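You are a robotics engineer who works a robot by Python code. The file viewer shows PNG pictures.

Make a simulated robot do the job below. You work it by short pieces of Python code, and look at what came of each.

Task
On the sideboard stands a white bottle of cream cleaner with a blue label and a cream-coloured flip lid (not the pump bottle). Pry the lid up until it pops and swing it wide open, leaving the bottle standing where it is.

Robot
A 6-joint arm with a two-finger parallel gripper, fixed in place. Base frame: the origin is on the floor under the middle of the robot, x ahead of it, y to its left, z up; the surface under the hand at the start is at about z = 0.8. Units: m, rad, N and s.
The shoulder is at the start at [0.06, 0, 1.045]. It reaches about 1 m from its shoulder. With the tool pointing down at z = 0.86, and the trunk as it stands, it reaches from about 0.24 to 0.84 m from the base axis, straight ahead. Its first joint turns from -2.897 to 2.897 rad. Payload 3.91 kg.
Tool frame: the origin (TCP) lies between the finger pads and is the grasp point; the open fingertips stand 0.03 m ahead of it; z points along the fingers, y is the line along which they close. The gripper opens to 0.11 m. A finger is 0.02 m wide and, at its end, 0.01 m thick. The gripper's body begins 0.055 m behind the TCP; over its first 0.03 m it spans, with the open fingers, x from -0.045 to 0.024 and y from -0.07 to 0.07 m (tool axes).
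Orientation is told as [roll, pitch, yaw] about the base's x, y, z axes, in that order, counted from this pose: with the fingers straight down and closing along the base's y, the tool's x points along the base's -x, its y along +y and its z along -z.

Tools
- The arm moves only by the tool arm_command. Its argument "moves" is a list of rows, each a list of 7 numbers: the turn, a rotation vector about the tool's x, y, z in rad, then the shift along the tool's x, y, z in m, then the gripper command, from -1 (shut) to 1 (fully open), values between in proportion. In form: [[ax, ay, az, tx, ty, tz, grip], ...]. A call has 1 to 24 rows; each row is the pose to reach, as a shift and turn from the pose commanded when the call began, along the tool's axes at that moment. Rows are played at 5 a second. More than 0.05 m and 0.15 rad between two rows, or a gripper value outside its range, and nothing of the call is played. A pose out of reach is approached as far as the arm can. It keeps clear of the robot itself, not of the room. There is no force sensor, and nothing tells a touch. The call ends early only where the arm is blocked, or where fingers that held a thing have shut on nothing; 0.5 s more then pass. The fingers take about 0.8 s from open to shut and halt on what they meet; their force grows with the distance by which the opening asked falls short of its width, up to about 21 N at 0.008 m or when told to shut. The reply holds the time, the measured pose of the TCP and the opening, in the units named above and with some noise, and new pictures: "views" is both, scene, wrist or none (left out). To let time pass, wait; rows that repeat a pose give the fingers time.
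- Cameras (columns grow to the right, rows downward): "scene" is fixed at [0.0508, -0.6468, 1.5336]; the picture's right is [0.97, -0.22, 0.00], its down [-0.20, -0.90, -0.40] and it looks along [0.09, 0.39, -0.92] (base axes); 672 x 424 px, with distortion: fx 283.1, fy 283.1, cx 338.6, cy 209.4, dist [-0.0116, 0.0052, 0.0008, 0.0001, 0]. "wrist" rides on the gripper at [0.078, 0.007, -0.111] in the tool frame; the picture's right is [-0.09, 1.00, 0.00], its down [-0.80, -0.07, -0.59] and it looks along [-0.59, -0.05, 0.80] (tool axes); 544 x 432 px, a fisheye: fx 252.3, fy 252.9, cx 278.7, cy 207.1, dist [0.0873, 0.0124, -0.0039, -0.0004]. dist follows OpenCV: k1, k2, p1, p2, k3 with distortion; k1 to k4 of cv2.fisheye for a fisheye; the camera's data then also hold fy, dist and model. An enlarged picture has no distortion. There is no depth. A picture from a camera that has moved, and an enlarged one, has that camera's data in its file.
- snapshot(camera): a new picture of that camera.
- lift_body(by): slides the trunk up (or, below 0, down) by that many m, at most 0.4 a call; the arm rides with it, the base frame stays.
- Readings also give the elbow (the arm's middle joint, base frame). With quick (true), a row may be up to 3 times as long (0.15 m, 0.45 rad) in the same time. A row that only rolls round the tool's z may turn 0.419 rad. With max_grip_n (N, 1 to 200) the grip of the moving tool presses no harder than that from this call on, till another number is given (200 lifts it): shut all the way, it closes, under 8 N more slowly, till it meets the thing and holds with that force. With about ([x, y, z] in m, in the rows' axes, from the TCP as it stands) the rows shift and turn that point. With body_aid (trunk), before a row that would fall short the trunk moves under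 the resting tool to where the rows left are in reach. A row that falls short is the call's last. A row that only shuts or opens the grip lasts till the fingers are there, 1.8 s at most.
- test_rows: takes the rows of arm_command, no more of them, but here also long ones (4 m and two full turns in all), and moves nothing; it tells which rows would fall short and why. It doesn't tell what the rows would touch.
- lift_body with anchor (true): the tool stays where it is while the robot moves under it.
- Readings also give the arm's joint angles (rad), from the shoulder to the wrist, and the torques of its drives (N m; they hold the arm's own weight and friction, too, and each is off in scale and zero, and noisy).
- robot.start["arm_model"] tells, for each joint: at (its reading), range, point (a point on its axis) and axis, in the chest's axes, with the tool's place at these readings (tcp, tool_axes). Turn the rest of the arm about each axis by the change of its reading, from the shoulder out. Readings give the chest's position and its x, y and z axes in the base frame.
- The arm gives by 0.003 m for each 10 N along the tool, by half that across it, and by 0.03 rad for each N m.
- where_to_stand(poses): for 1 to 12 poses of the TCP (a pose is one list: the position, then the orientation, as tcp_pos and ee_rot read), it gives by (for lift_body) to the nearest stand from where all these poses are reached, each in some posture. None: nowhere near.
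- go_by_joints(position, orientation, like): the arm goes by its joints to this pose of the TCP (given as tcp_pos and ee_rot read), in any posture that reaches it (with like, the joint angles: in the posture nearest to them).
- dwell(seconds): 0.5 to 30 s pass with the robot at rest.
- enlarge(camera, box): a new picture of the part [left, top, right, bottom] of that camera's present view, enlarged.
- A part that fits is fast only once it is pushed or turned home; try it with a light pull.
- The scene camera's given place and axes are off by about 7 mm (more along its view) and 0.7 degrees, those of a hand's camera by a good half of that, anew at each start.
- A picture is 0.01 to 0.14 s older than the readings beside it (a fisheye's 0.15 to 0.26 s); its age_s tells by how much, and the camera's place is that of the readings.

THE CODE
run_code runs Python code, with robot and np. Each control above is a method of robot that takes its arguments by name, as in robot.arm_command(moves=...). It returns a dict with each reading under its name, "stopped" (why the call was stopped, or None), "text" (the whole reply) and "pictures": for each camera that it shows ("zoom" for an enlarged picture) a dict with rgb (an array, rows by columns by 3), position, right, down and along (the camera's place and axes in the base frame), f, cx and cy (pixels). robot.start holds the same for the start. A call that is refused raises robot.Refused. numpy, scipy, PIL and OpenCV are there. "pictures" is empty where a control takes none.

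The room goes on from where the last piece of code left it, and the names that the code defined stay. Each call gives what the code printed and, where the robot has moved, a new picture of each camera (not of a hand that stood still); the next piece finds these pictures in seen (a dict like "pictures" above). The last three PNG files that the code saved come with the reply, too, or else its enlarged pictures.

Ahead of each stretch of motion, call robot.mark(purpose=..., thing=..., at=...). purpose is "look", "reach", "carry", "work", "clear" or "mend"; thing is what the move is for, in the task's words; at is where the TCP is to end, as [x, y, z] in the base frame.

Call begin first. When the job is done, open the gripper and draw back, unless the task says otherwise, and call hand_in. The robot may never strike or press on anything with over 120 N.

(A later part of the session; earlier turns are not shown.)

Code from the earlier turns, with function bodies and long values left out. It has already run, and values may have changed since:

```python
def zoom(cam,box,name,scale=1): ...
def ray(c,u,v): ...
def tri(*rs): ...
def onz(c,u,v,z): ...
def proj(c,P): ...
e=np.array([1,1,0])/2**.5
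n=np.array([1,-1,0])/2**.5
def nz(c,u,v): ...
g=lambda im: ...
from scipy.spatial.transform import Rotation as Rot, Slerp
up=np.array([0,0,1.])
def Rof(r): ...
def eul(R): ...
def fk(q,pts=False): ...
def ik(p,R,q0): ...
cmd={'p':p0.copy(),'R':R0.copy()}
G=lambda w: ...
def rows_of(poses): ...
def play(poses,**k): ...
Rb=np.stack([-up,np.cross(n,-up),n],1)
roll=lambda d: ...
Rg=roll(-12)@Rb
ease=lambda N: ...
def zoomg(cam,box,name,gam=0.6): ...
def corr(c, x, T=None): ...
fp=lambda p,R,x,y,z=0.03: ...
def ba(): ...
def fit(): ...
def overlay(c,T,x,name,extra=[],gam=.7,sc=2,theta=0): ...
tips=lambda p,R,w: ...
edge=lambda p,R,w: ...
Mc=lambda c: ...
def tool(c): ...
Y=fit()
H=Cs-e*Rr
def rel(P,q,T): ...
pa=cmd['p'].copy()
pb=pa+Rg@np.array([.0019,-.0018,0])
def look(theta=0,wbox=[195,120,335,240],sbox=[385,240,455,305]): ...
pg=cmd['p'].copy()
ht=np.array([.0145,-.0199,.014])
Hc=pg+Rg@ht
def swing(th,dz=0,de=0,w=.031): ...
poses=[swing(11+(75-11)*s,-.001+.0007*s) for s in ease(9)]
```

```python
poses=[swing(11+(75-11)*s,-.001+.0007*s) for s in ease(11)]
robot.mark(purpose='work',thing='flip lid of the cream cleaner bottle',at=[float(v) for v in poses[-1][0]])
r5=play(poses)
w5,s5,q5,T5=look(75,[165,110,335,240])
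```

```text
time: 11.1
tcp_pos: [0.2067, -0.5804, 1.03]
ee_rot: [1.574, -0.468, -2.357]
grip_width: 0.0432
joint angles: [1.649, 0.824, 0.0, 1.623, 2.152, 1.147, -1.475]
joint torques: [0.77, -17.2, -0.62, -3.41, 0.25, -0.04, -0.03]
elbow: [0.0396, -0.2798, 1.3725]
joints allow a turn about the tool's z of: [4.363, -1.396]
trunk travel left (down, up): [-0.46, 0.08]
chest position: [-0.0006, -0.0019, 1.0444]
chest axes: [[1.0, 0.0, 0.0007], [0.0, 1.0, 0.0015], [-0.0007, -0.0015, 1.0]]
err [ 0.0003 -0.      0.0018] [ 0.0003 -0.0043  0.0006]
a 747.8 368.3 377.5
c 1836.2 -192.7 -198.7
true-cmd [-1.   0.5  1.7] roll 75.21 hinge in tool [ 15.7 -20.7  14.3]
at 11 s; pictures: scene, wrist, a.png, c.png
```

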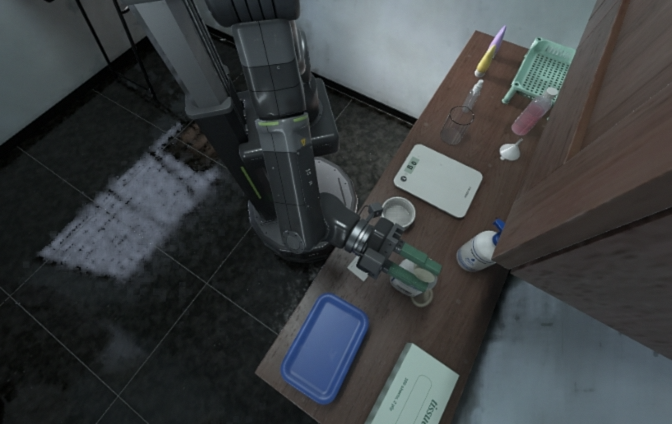

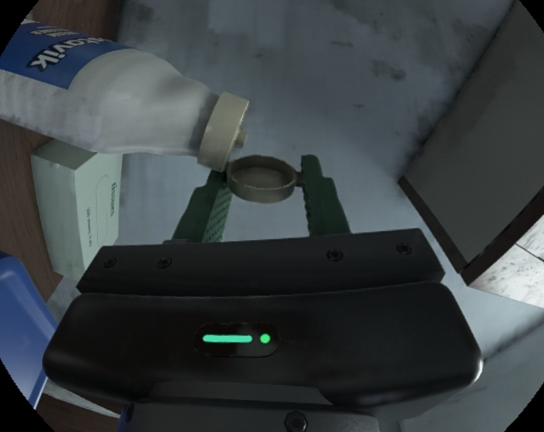

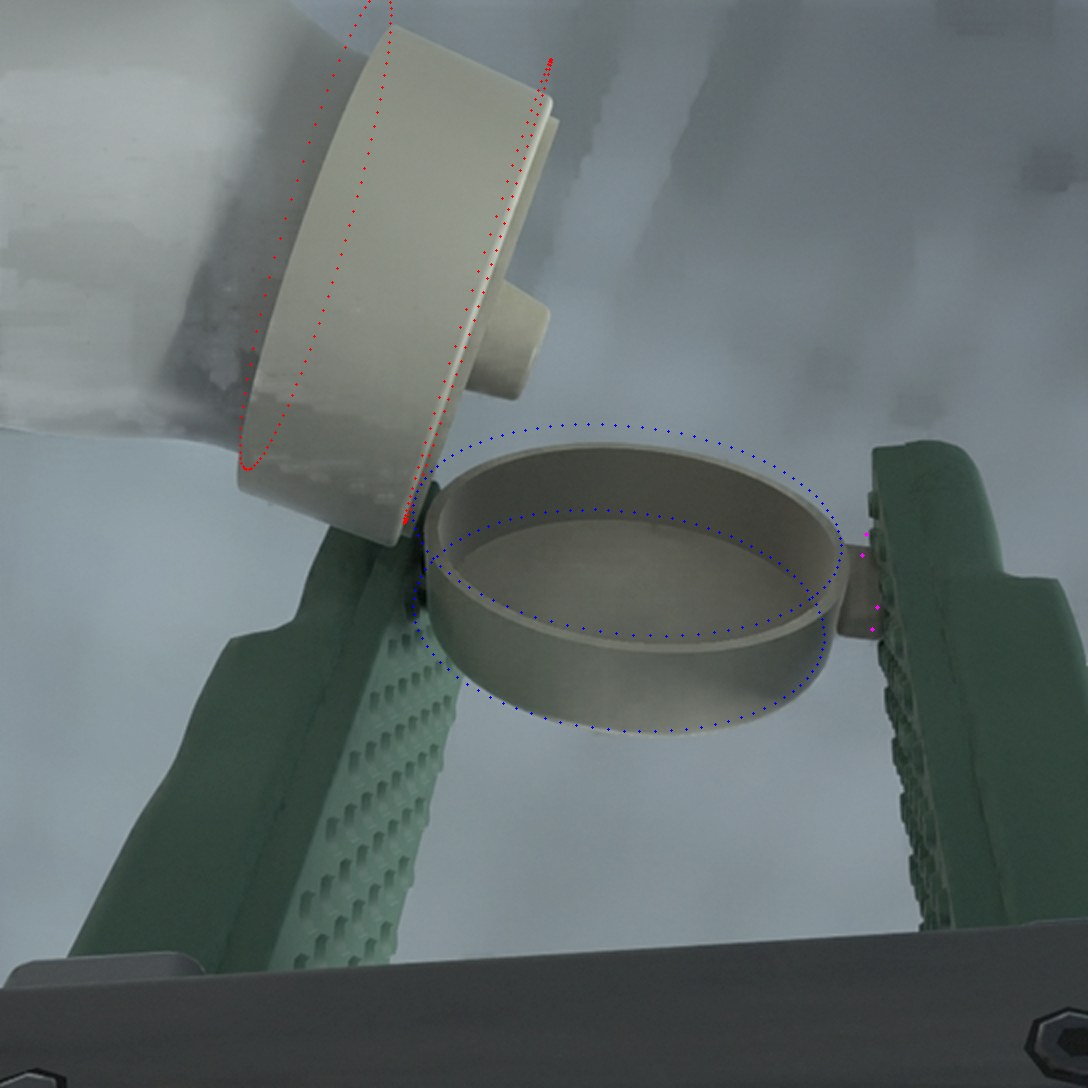

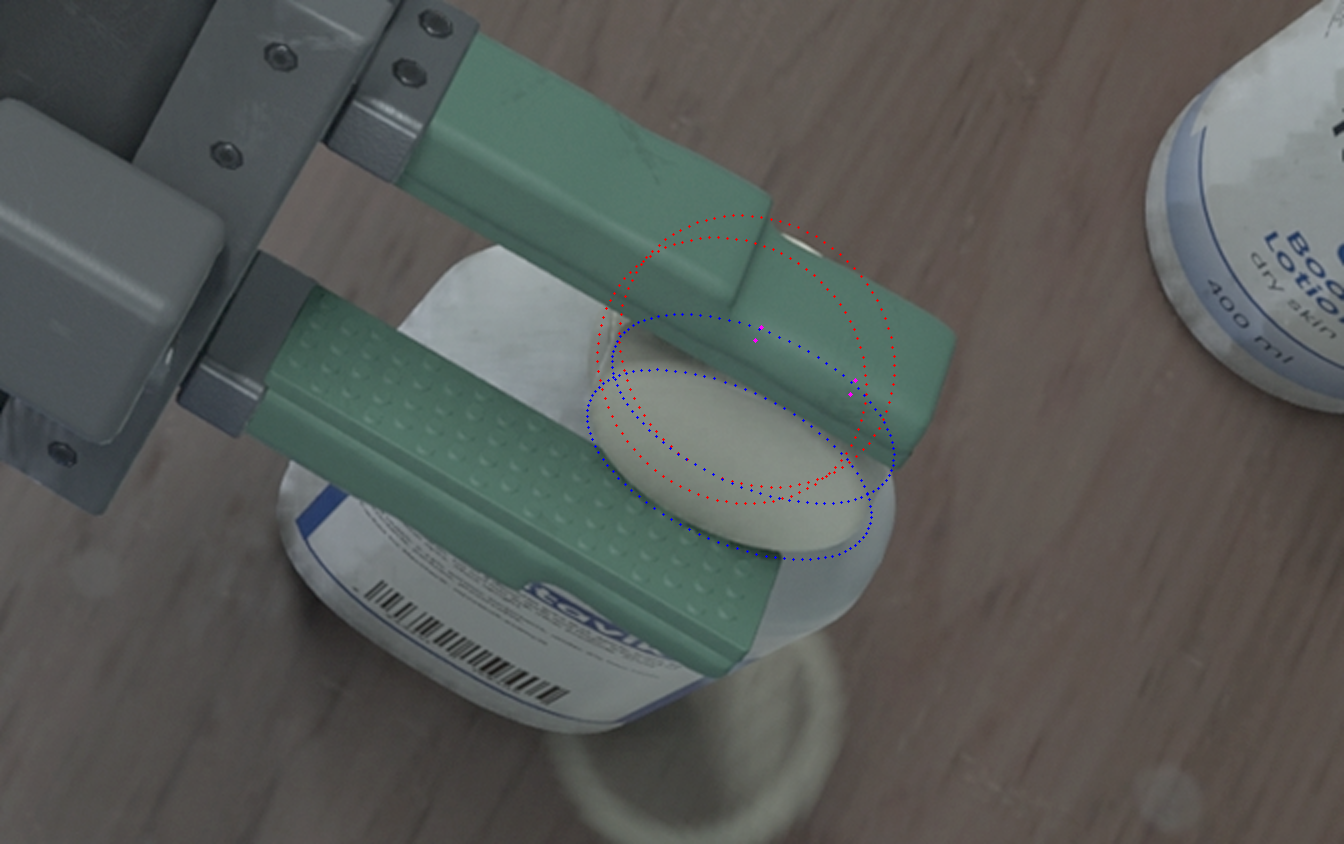

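```python
poses=[swing(75+(113-75)*s,-.0003+.0013*s,.0011*s) for s in ease(7)]
robot.mark(purpose='work',thing='flip lid of the cream cleaner bottle',at=[float(v) for v in poses[-1][0]])
r6=play(poses)
w6,s6,q6,T6=look(113,[150,110,335,250])
```

```text
time: 12.9
tcp_pos: [0.1962, -0.5902, 1.0234]
ee_rot: [1.575, 0.195, -2.354]
grip_width: 0.0432
joint angles: [1.667, 0.848, 0.0, 1.59, 2.135, 1.152, -0.799]
joint torques: [1.07, -16.04, -0.53, -2.85, -0.39, -0.58, -0.11]
elbow: [0.0306, -0.2898, 1.3682]
joints allow a turn about the tool's z of: [3.665, -2.094]
trunk travel left (down, up): [-0.46, 0.08]
chest position: [-0.0007, -0.0018, 1.0445]
chest axes: [[1.0, 0.0, 0.0007], [0.0, 1.0, 0.0014], [-0.0007, -0.0014, 1.0]]
err [-0.001  -0.0006  0.0015] [-0.0008 -0.005   0.0014]
a 678.9 384.5 354.7
c 1836.2 -192.7 -198.7
true-cmd [-1.3  0.6  1.1] roll 113.16 hinge in tool [ 13.9 -21.8  14.7]
at 13 s; pictures: scene, wrist, a.png, c.png
```

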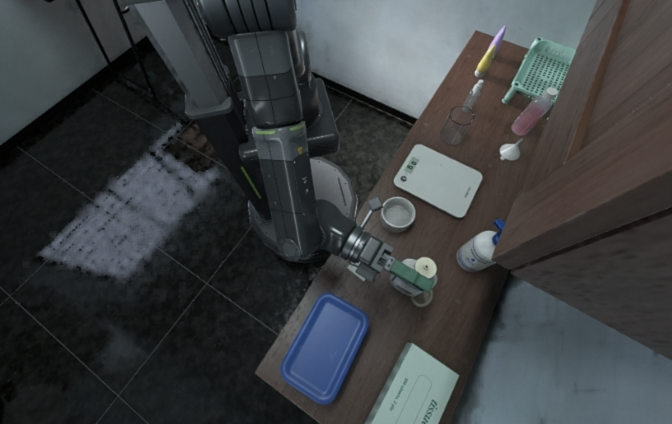

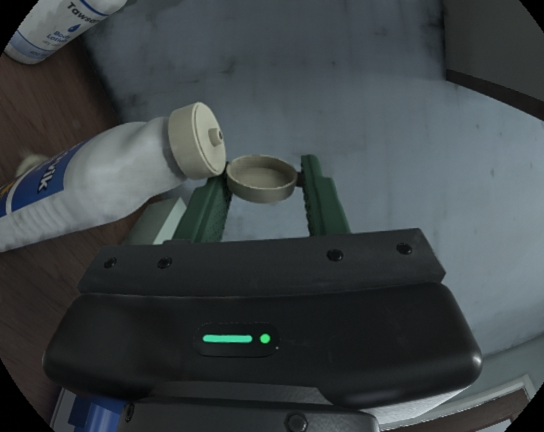

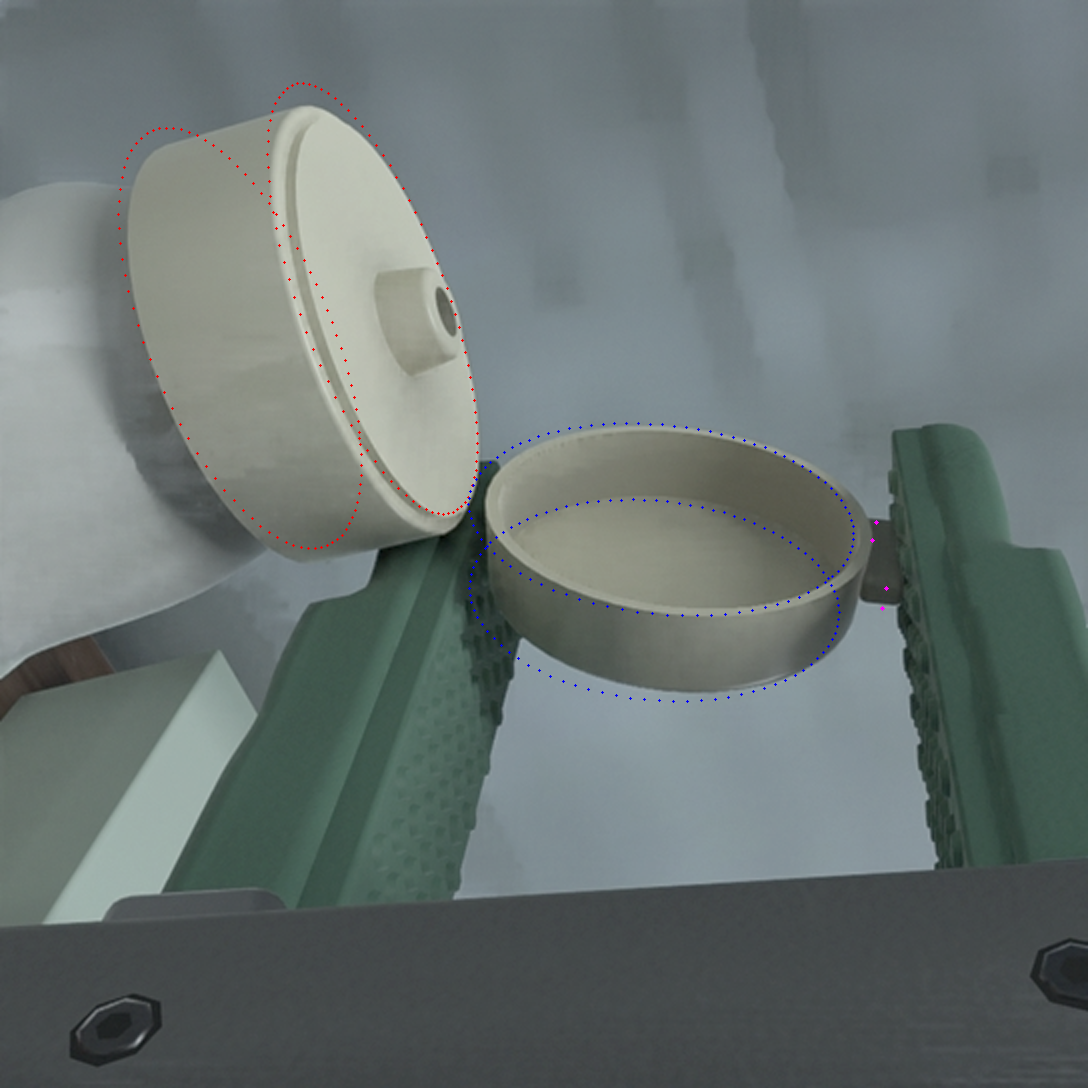

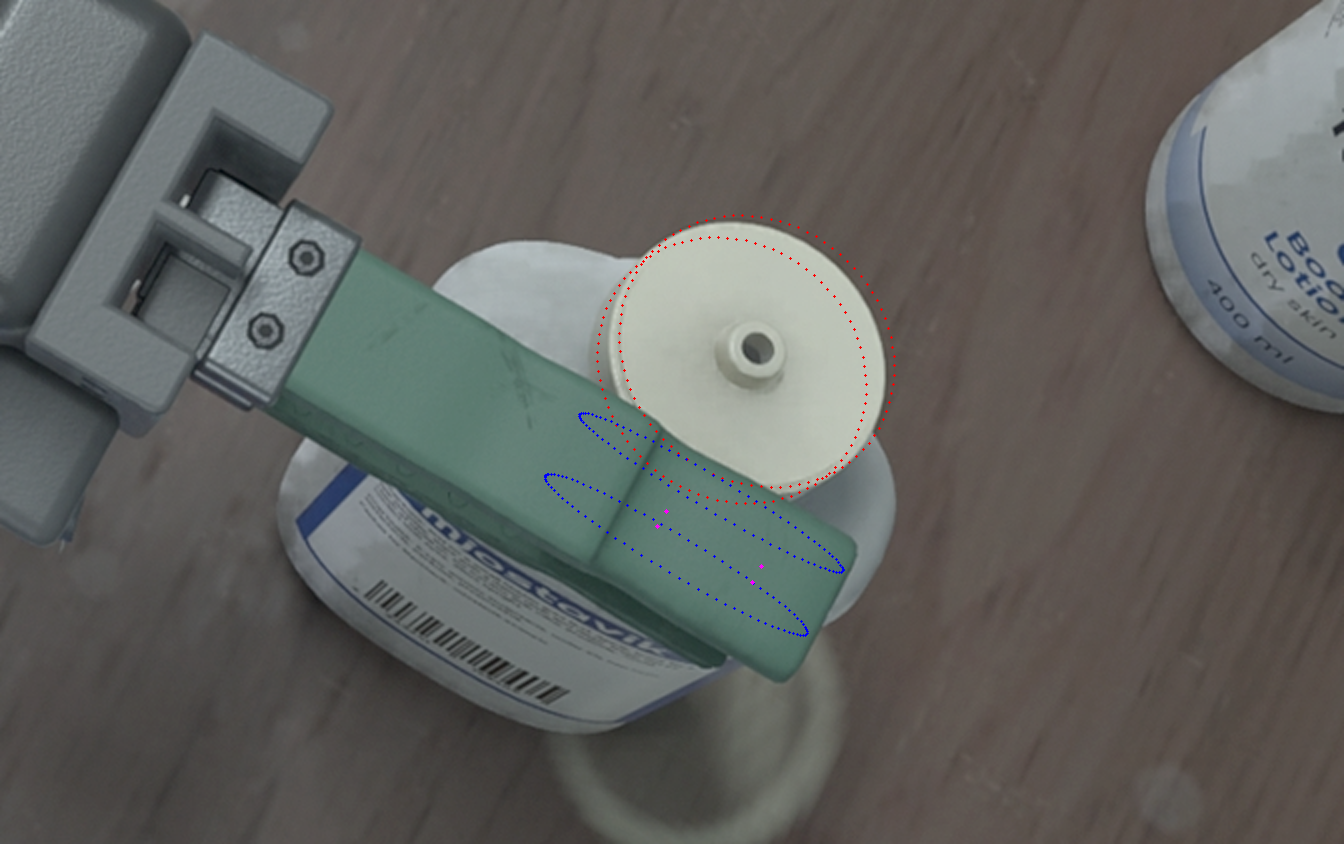

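```python
robot.mark(purpose='clear',thing='flip lid of the cream cleaner bottle',at=[float(v) for v in cmd['p']])
r7=play([(cmd['p'],cmd['R'],.054)])
w7,s7,q7,T7=look(113,[150,110,335,250])
```

```text
time: 13.9
tcp_pos: [0.1975, -0.5899, 1.0235]
ee_rot: [1.568, 0.193, -2.356]
grip_width: 0.0543
joint angles: [1.667, 0.848, 0.0, 1.593, 2.131, 1.147, -0.801]
joint torques: [-0.05, -20.65, -0.5, -5.4, 0.72, 0.79, -0.02]
elbow: [0.0306, -0.2898, 1.3682]
joints allow a turn about the tool's z of: [3.665, -2.094]
trunk travel left (down, up): [-0.46, 0.08]
chest position: [-0.0005, -0.0023, 1.0444]
chest axes: [[1.0, 0.0, 0.0006], [0.0, 1.0, 0.002], [-0.0006, -0.002, 1.0]]
err [ 0.0003 -0.0003  0.0016] [0.0027 0.0012 0.0007]
a 678.9 384.5 354.7
c 1836.2 -192.7 -198.7
true-cmd [-2.   0.1  1.1] roll 113.05 hinge in tool [ 14.8 -21.8  14.8]
at 14 s; pictures: scene, wrist, a.png, c.png
```

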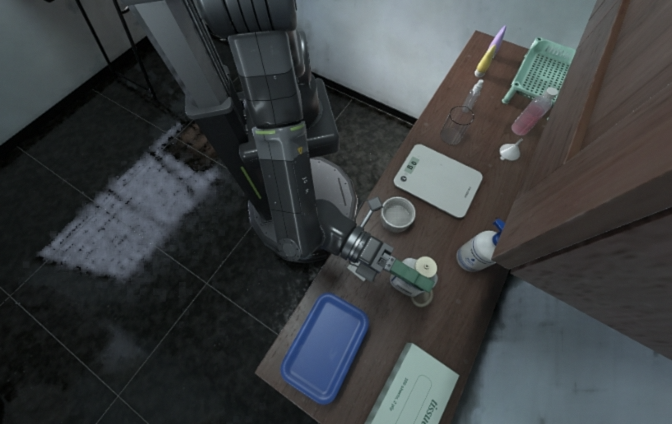

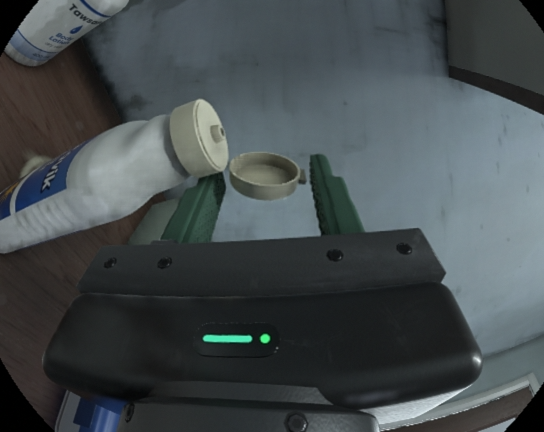

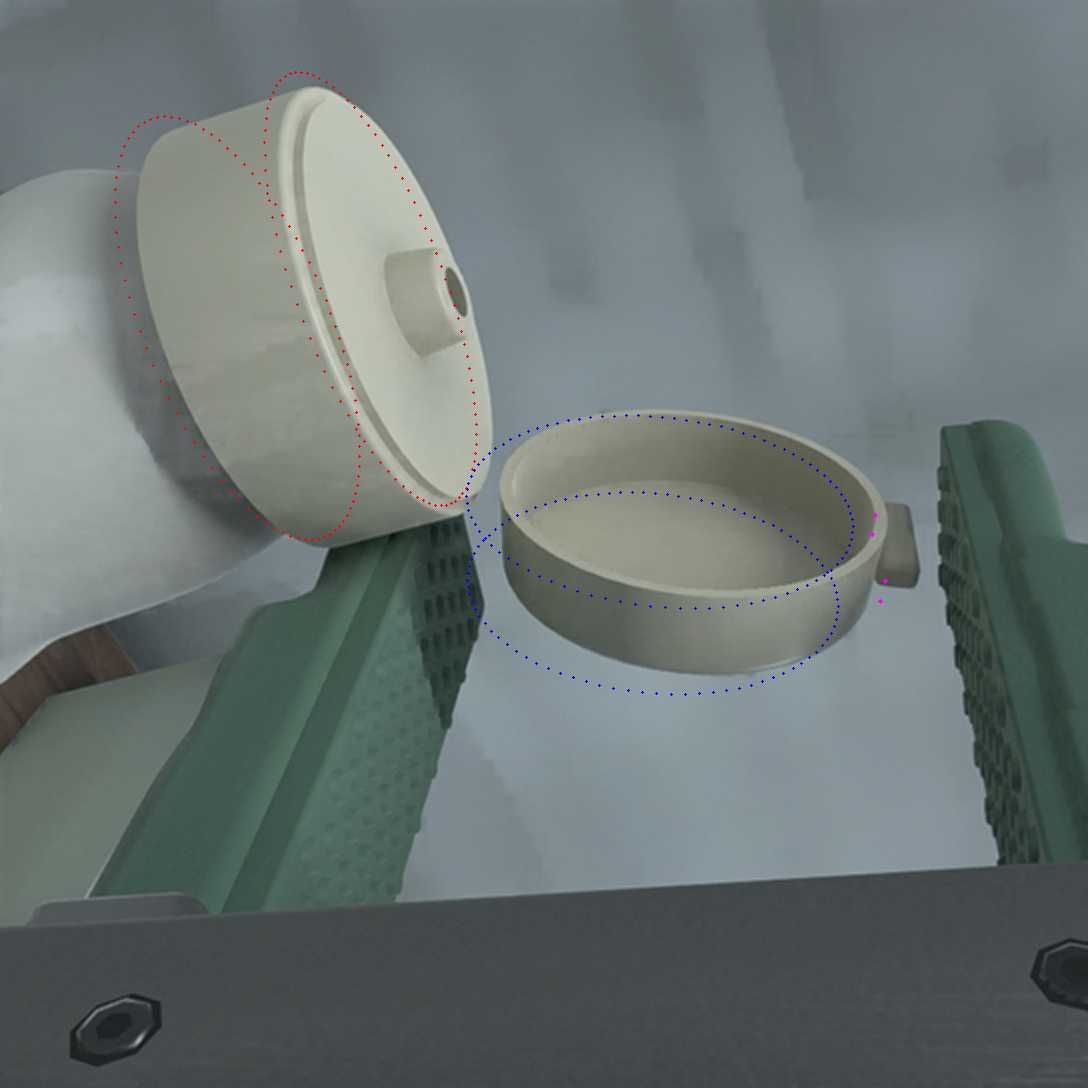

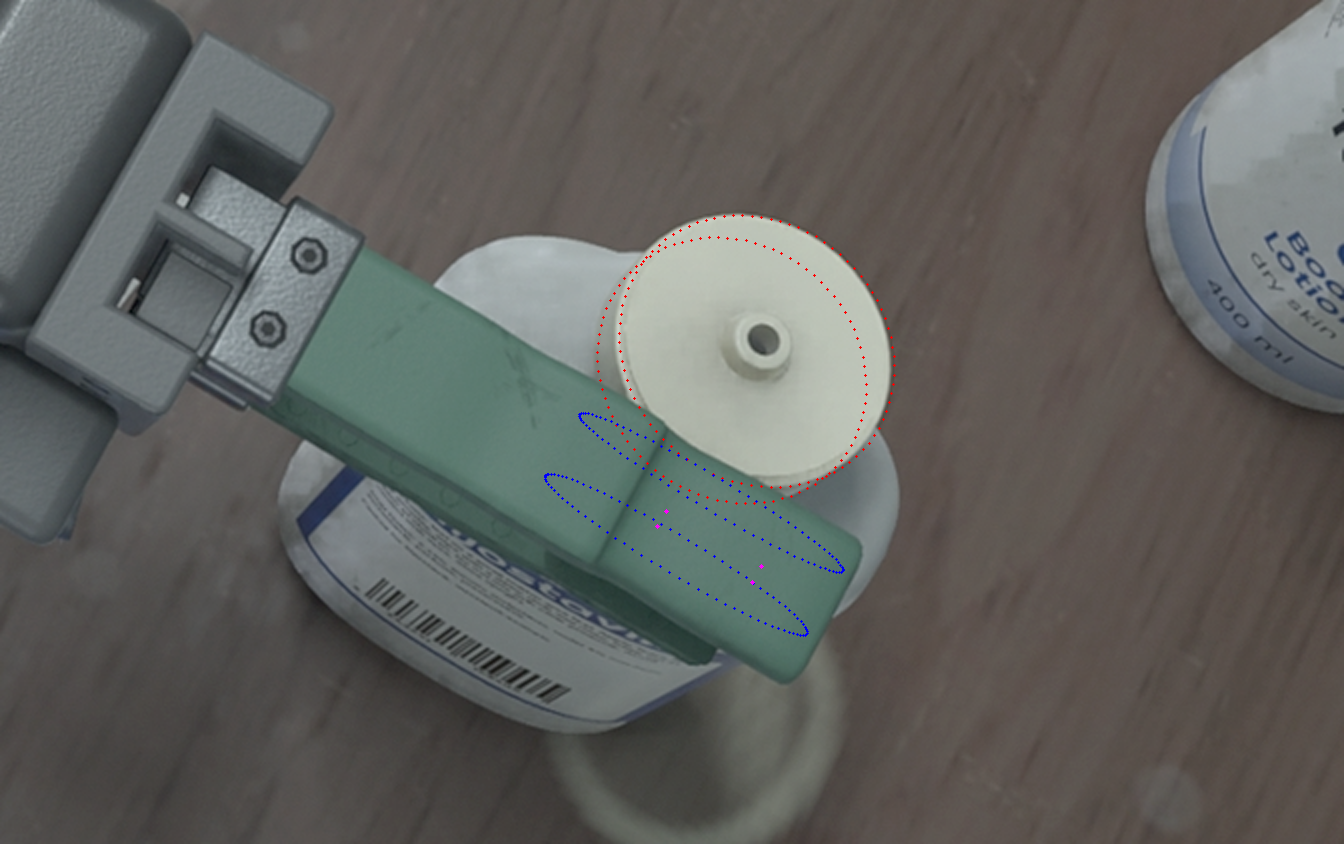

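```python
Ht=cmd['p']+cmd['R']@np.array([.0148,-.0192,.0145])   # hinge in commanded frame
u2=lambda d:np.array([np.cos(np.radians(d)),np.sin(np.radians(d))])
def lidpts(th):
    P=np.array([(0,-1),(39.3,-1),(39.3,1.6),(42.8,1.6),(42.8,4),(39.3,4),(39.3,8.8),(0,8.8),(0,-1)])
    P=np.concatenate([np.linspace(a,b,40) for a,b in zip(P,P[1:])]);return P[:,:1]*u2(th)+P[:,1:]*u2(th+90)
bottle=np.concatenate([np.linspace((0,-1),(0,-15),20),np.linspace((0,-15),(-6,-45),30),np.linspace((-6,-45),(-6,-90),20)])
def gap(P,k,psi,front):
    x=(P-k)@u2(psi-90)+4;y=(P-k)@u2(psi)+27;yc=33 if front else -33
    dx=np.abs(x)-10;dy=np.abs(y-yc)-6
    return (np.hypot(np.maximum(dx,0),np.maximum(dy,0))+np.minimum(np.maximum(dx,dy),0)).min().round(1)
def pose2(k,psi,dn=0):
    R=roll(psi)@Rb;return (Ht+(e*k[0]+up*k[1])/1000+n*dn-R@np.array([.004,.027,.0145]),R,.054)
rim=lambda th:39.3*u2(th-1.5)
path=[((-19.4,43.2),101),((-19,43.5),96),((-18.2,43.7),88),((-17,43.5),80),((-15.6,42.8),72),((-14.2,41.6),64),((-13.4,40),56),(rim(113),50),(rim(118),48),(rim(123),48),(rim(127),48),(rim(130),48)]
for k,psi in path+[(rim(t),48) for t in(140,150,160)]:
    k=np.array(k);th=112
    while gap(lidpts(th),k,psi,1)<0:th+=.5
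    print(k.round(1),psi,'lid',th,gap(lidpts(th),k,psi,1),gap(lidpts(th),k,psi,0),gap(bottle,k,psi,0))
print(pose2(*path[0])[0]-cmd['p'])
```

```text
[-19.4  43.2] 101 lid 112 4.4 6.2 -0.1
[-19.   43.5] 96 lid 112 4.5 6.3 4.7
[-18.2  43.7] 88 lid 112 4.6 9.3 12.8
[-17.   43.5] 80 lid 112 4.4 14.4 20.5
[-15.6  42.8] 72 lid 112 4.1 19.7 26.6
[-14.2  41.6] 64 lid 112 3.7 24.9 32.5
[-13.4  40. ] 56 lid 112 2.9 30.1 38.6
[-14.4  36.6] 50 lid 113.0 0.0 35.6 44.5
[-17.5  35.2] 48 lid 118.0 0.0 38.9 49.2
[-20.5  33.5] 48 lid 123.0 0.0 40.8 52.1
[-22.8  32. ] 48 lid 127.0 0.0 42.0 54.0
[-24.5  30.8] 48 lid 130.0 0.0 42.8 55.4
[-29.4  26. ] 48 lid 140.5 0.1 43.8 59.3
[-33.5  20.5] 48 lid 112 1.2 60.5 62.2
[-36.6  14.4] 48 lid 112 6.3 65.6 64.0
[ 1.19848714e-05  1.19848714e-05 -9.04387252e-05]
at 14 s; pictures: none, as the robot has not moved
```

```python
poses=[pose2(np.array(k),psi,min(i+1,6)*.0004) for i,(k,psi) in enumerate(path[1:])]
robot.mark(purpose='work',thing='flip lid of the cream cleaner bottle',at=[float(v) for v in poses[-1][0]])
r8=play(poses)
w8,s8,q8,T8=look(130,[180,50,370,240])
```

```text
time: 16.4
tcp_pos: [0.1778, -0.6109, 1.0189]
ee_rot: [1.571, -0.726, -2.353]
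grip_width: 0.0543
joint angles: [1.695, 0.878, 0.0, 1.52, 2.087, 1.145, -1.669]
joint torques: [0.71, -21.78, -0.52, -5.23, 0.67, 0.92, 0.06]
elbow: [0.0246, -0.2988, 1.3585]
joints allow a turn about the tool's z of: [4.538, -1.222]
trunk travel left (down, up): [-0.46, 0.08]
chest position: [-0.0006, -0.0025, 1.0444]
chest axes: [[1.0, 0.0, 0.0007], [0.0, 1.0, 0.0021], [-0.0007, -0.0021, 1.0]]
err [-0.0018 -0.0003 -0.0004] [ 0.0049 -0.0051  0.0033]
a 629.0 283.2 454.1
c 1836.2 -192.7 -198.7
true-cmd [-0.9 -1.4 -0.1] roll 60.43 hinge in tool [44.5 19.7 10.8]
at 16 s; pictures: scene, wrist, a.png, c.png
```

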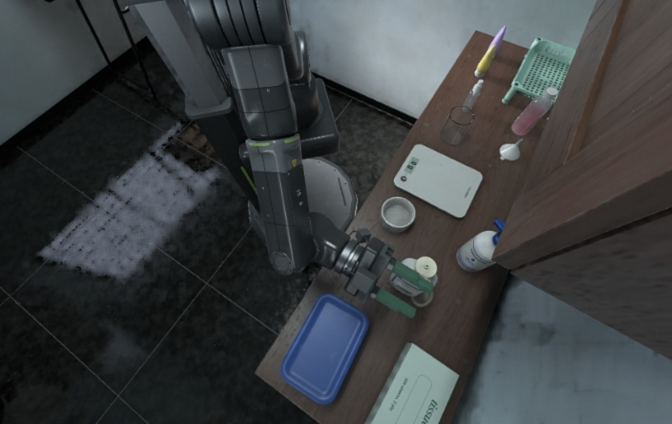

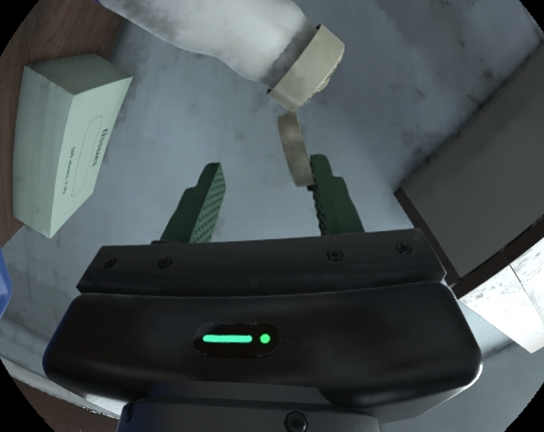

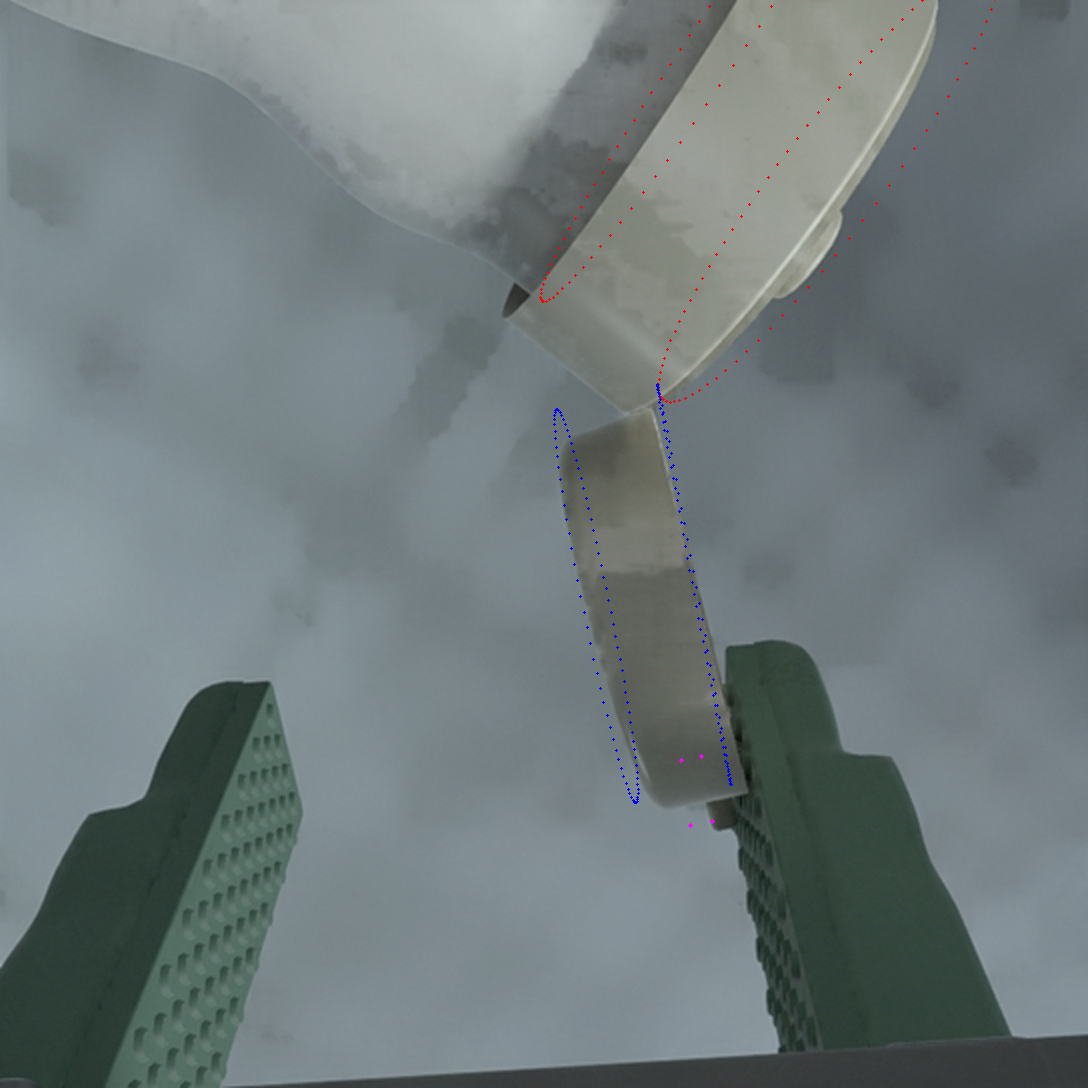

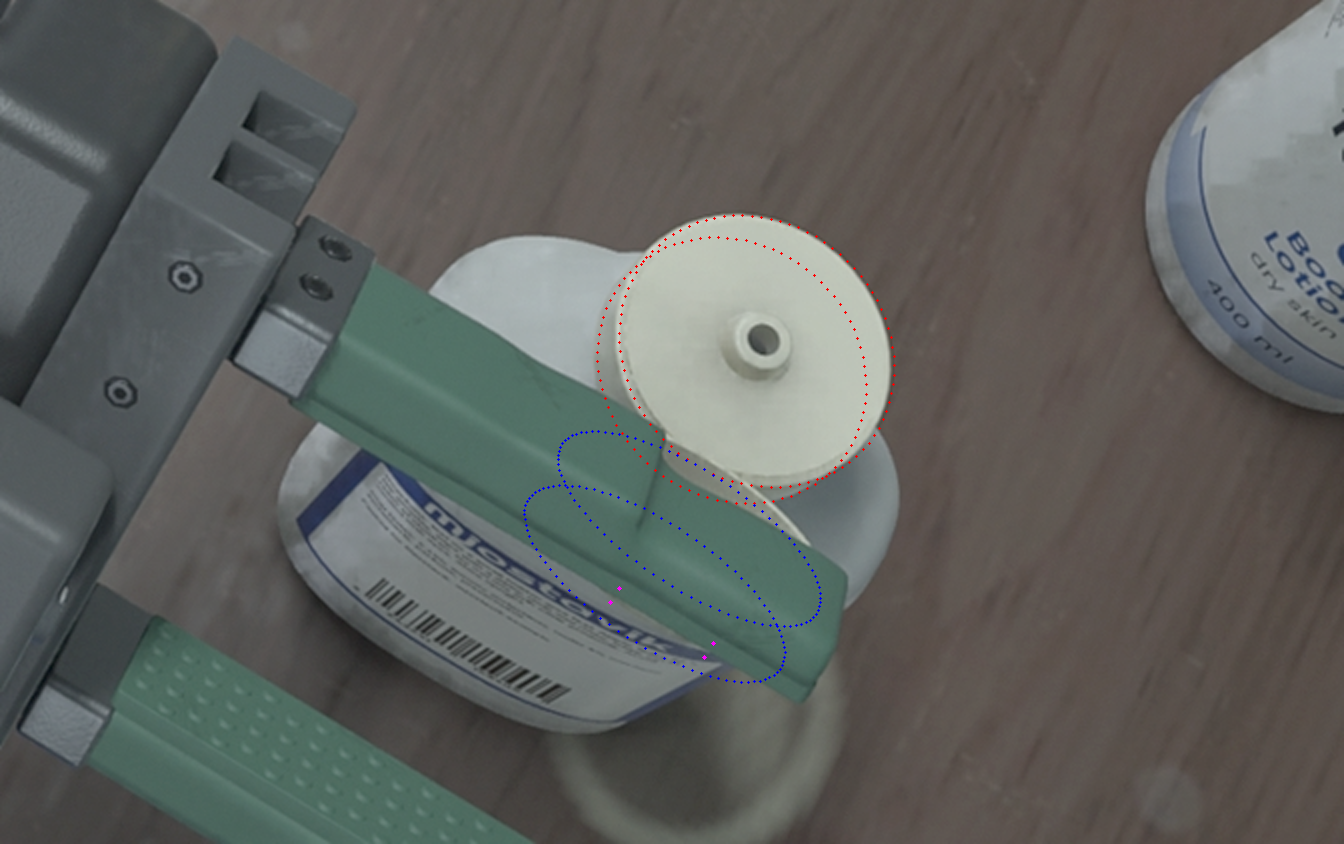

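```python
poses=[pose2(rim(t),48,.0024) for t in(133,137,141,144)]
robot.mark(purpose='work',thing='flip lid of the cream cleaner bottle',at=[float(v) for v in poses[-1][0]])
r9=play(poses)
w9,s9,q9,T9=look(143,[220,30,400,220])
```

```text
time: 17.5
tcp_pos: [0.1734, -0.6155, 1.0125]
ee_rot: [1.571, -0.726, -2.353]
grip_width: 0.0543
joint angles: [1.705, 0.897, 0.0, 1.504, 2.082, 1.154, -1.67]
joint torques: [0.35, -21.3, -0.52, -5.17, 0.75, 0.88, -0.02]
elbow: [0.0178, -0.3022, 1.3528]
joints allow a turn about the tool's z of: [4.538, -1.222]
trunk travel left (down, up): [-0.46, 0.08]
chest position: [-0.0006, -0.0025, 1.0444]
chest axes: [[1.0, 0.0, 0.0007], [0.0, 1.0, 0.0021], [-0.0007, -0.0021, 1.0]]
err [-0.0014 -0.0001  0.    ] [ 0.0049 -0.0051  0.0033]
a 601.2 177.0 511.3
c 1836.2 -192.7 -198.7
true-cmd [-2.2  0.4  0.3] roll 60.41 hinge in tool [44.9 28.7 13. ]
at 18 s; pictures: scene, wrist, a.png, c.png
```

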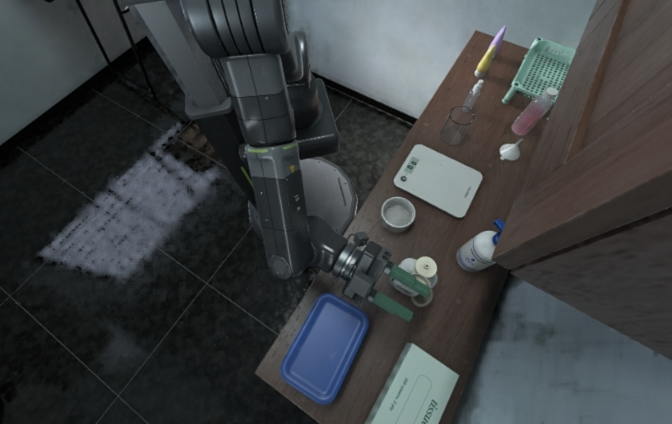

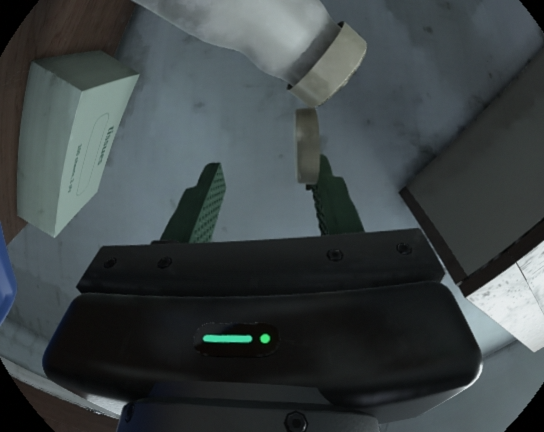

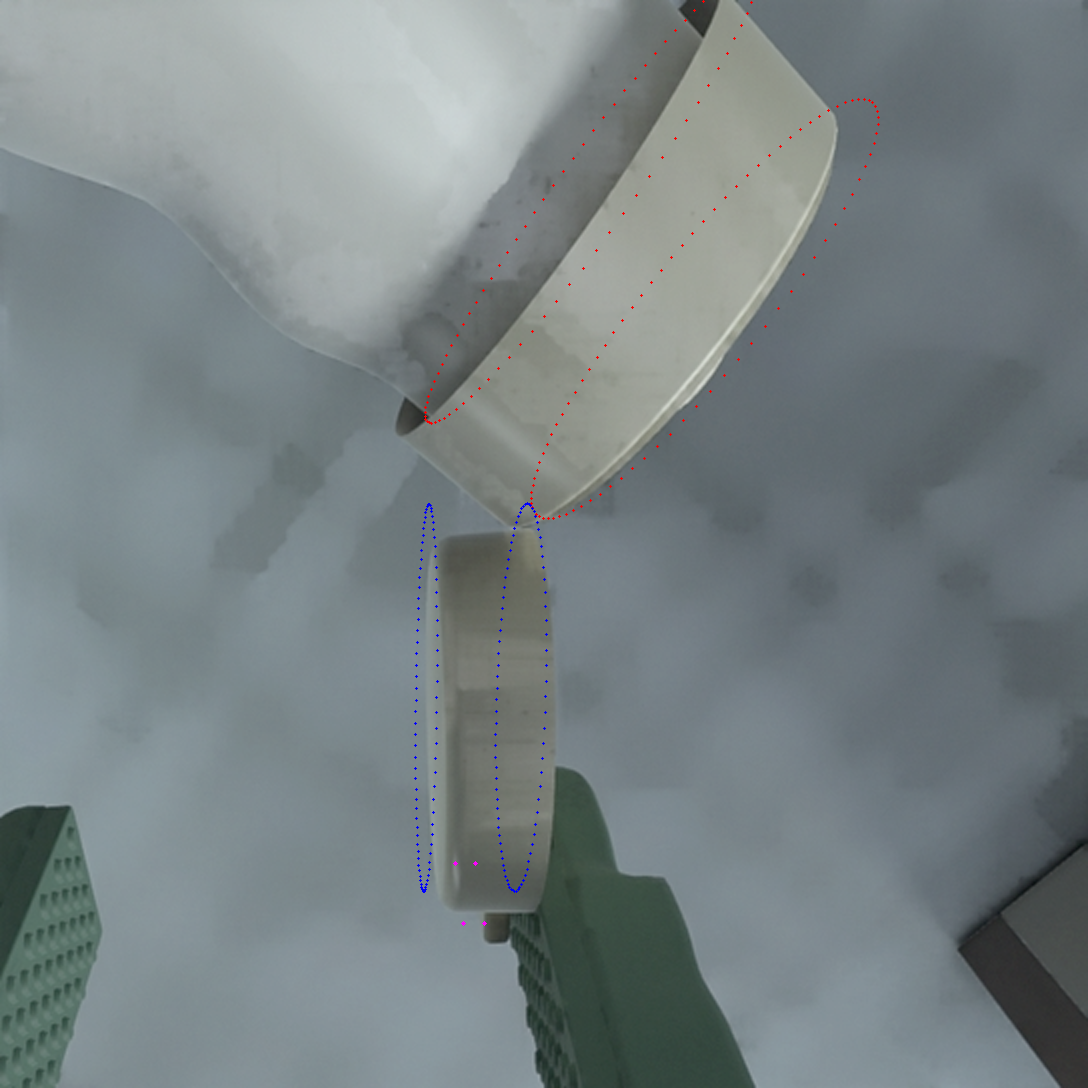

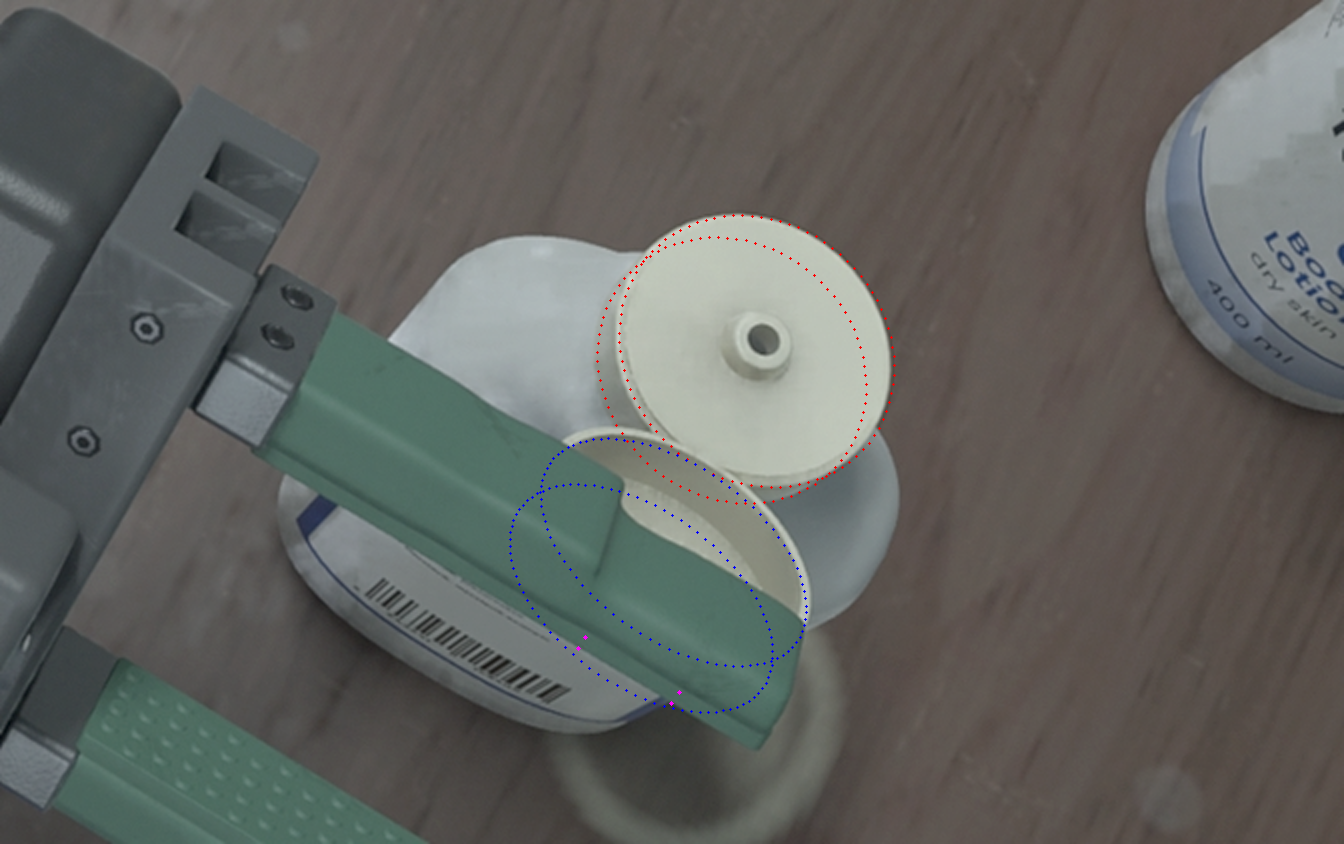

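```python
def spout(c):
    g=c['rgb'][140:205,350:415].mean(2);m=g<0.55*np.median(g);ys,xs=np.nonzero(m);return np.array([xs.mean(),ys.mean()])
ref=spout(s9)
robot.mark(purpose='work',thing='flip lid of the cream cleaner bottle',at=[float(v) for v in pose2(rim(156),54,.0024)[0]])
for seg in([(147,49.5),(150,51)],[(153,52.5),(156,54)]):
    r10=play([pose2(rim(t),ps,.0024) for t,ps in seg])
    d=spout(robot.enlarge(camera='scene',box=[385,240,455,305])['pictures']['zoom'])-ref;print('spout shift px',d)
    if np.linalg.norm(d)>1.5 or r10['joint torques'][1]>-19:break
w10,s10,q10,T10=look(153,[220,30,400,220])
```

```text
time: 18.2
tcp_pos: [0.1742, -0.6156, 1.0087]
ee_rot: [1.571, -0.677, -2.354]
grip_width: 0.0546
joint angles: [1.705, 0.909, 0.0, 1.501, 2.086, 1.157, -1.628]
joint torques: [-0.24, -20.62, -0.56, -4.49, 0.43, 0.4, -0.01]
elbow: [0.0175, -0.3054, 1.3488]
joints allow a turn about the tool's z of: [4.538, -1.222]
trunk travel left (down, up): [-0.46, 0.08]
chest position: [-0.0007, -0.0024, 1.0445]
chest axes: [[1.0, 0.0, 0.0008], [0.0, 1.0, 0.002], [-0.0008, -0.002, 1.0]]
err [0.0004 0.0007 0.0007] [ 0.0025 -0.0027  0.0023]
spout shift px [ 0.19027778 -1.07326389]
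time: 18.9
tcp_pos: [0.1736, -0.6171, 1.0062]
ee_rot: [1.575, -0.623, -2.354]
grip_width: 0.0555
joint angles: [1.707, 0.918, 0.0, 1.496, 2.086, 1.162, -1.578]
joint torques: [-0.29, -18.72, -0.48, -3.76, -0.1, -0.1, -0.12]
elbow: [0.0157, -0.3086, 1.3478]
joints allow a turn about the tool's z of: [4.538, -1.396]
trunk travel left (down, up): [-0.46, 0.08]
chest position: [-0.0008, -0.0021, 1.0445]
chest axes: [[1.0, 0.0, 0.0009], [0.0, 1.0, 0.0017], [-0.0009, -0.0017, 1.0]]
err [ 0.0004 -0.0001  0.0029] [ 0.0014 -0.0062  0.0047]
spout shift px [-5.23699239  8.86968591]
a 601.2 177.0 511.3
c 1836.2 -192.7 -198.7
true-cmd [-1.5 -0.   1.1] roll 66.36 hinge in tool [44.6 31.9 12.2]
at 19 s; pictures: scene, wrist, a.png, c.png
```

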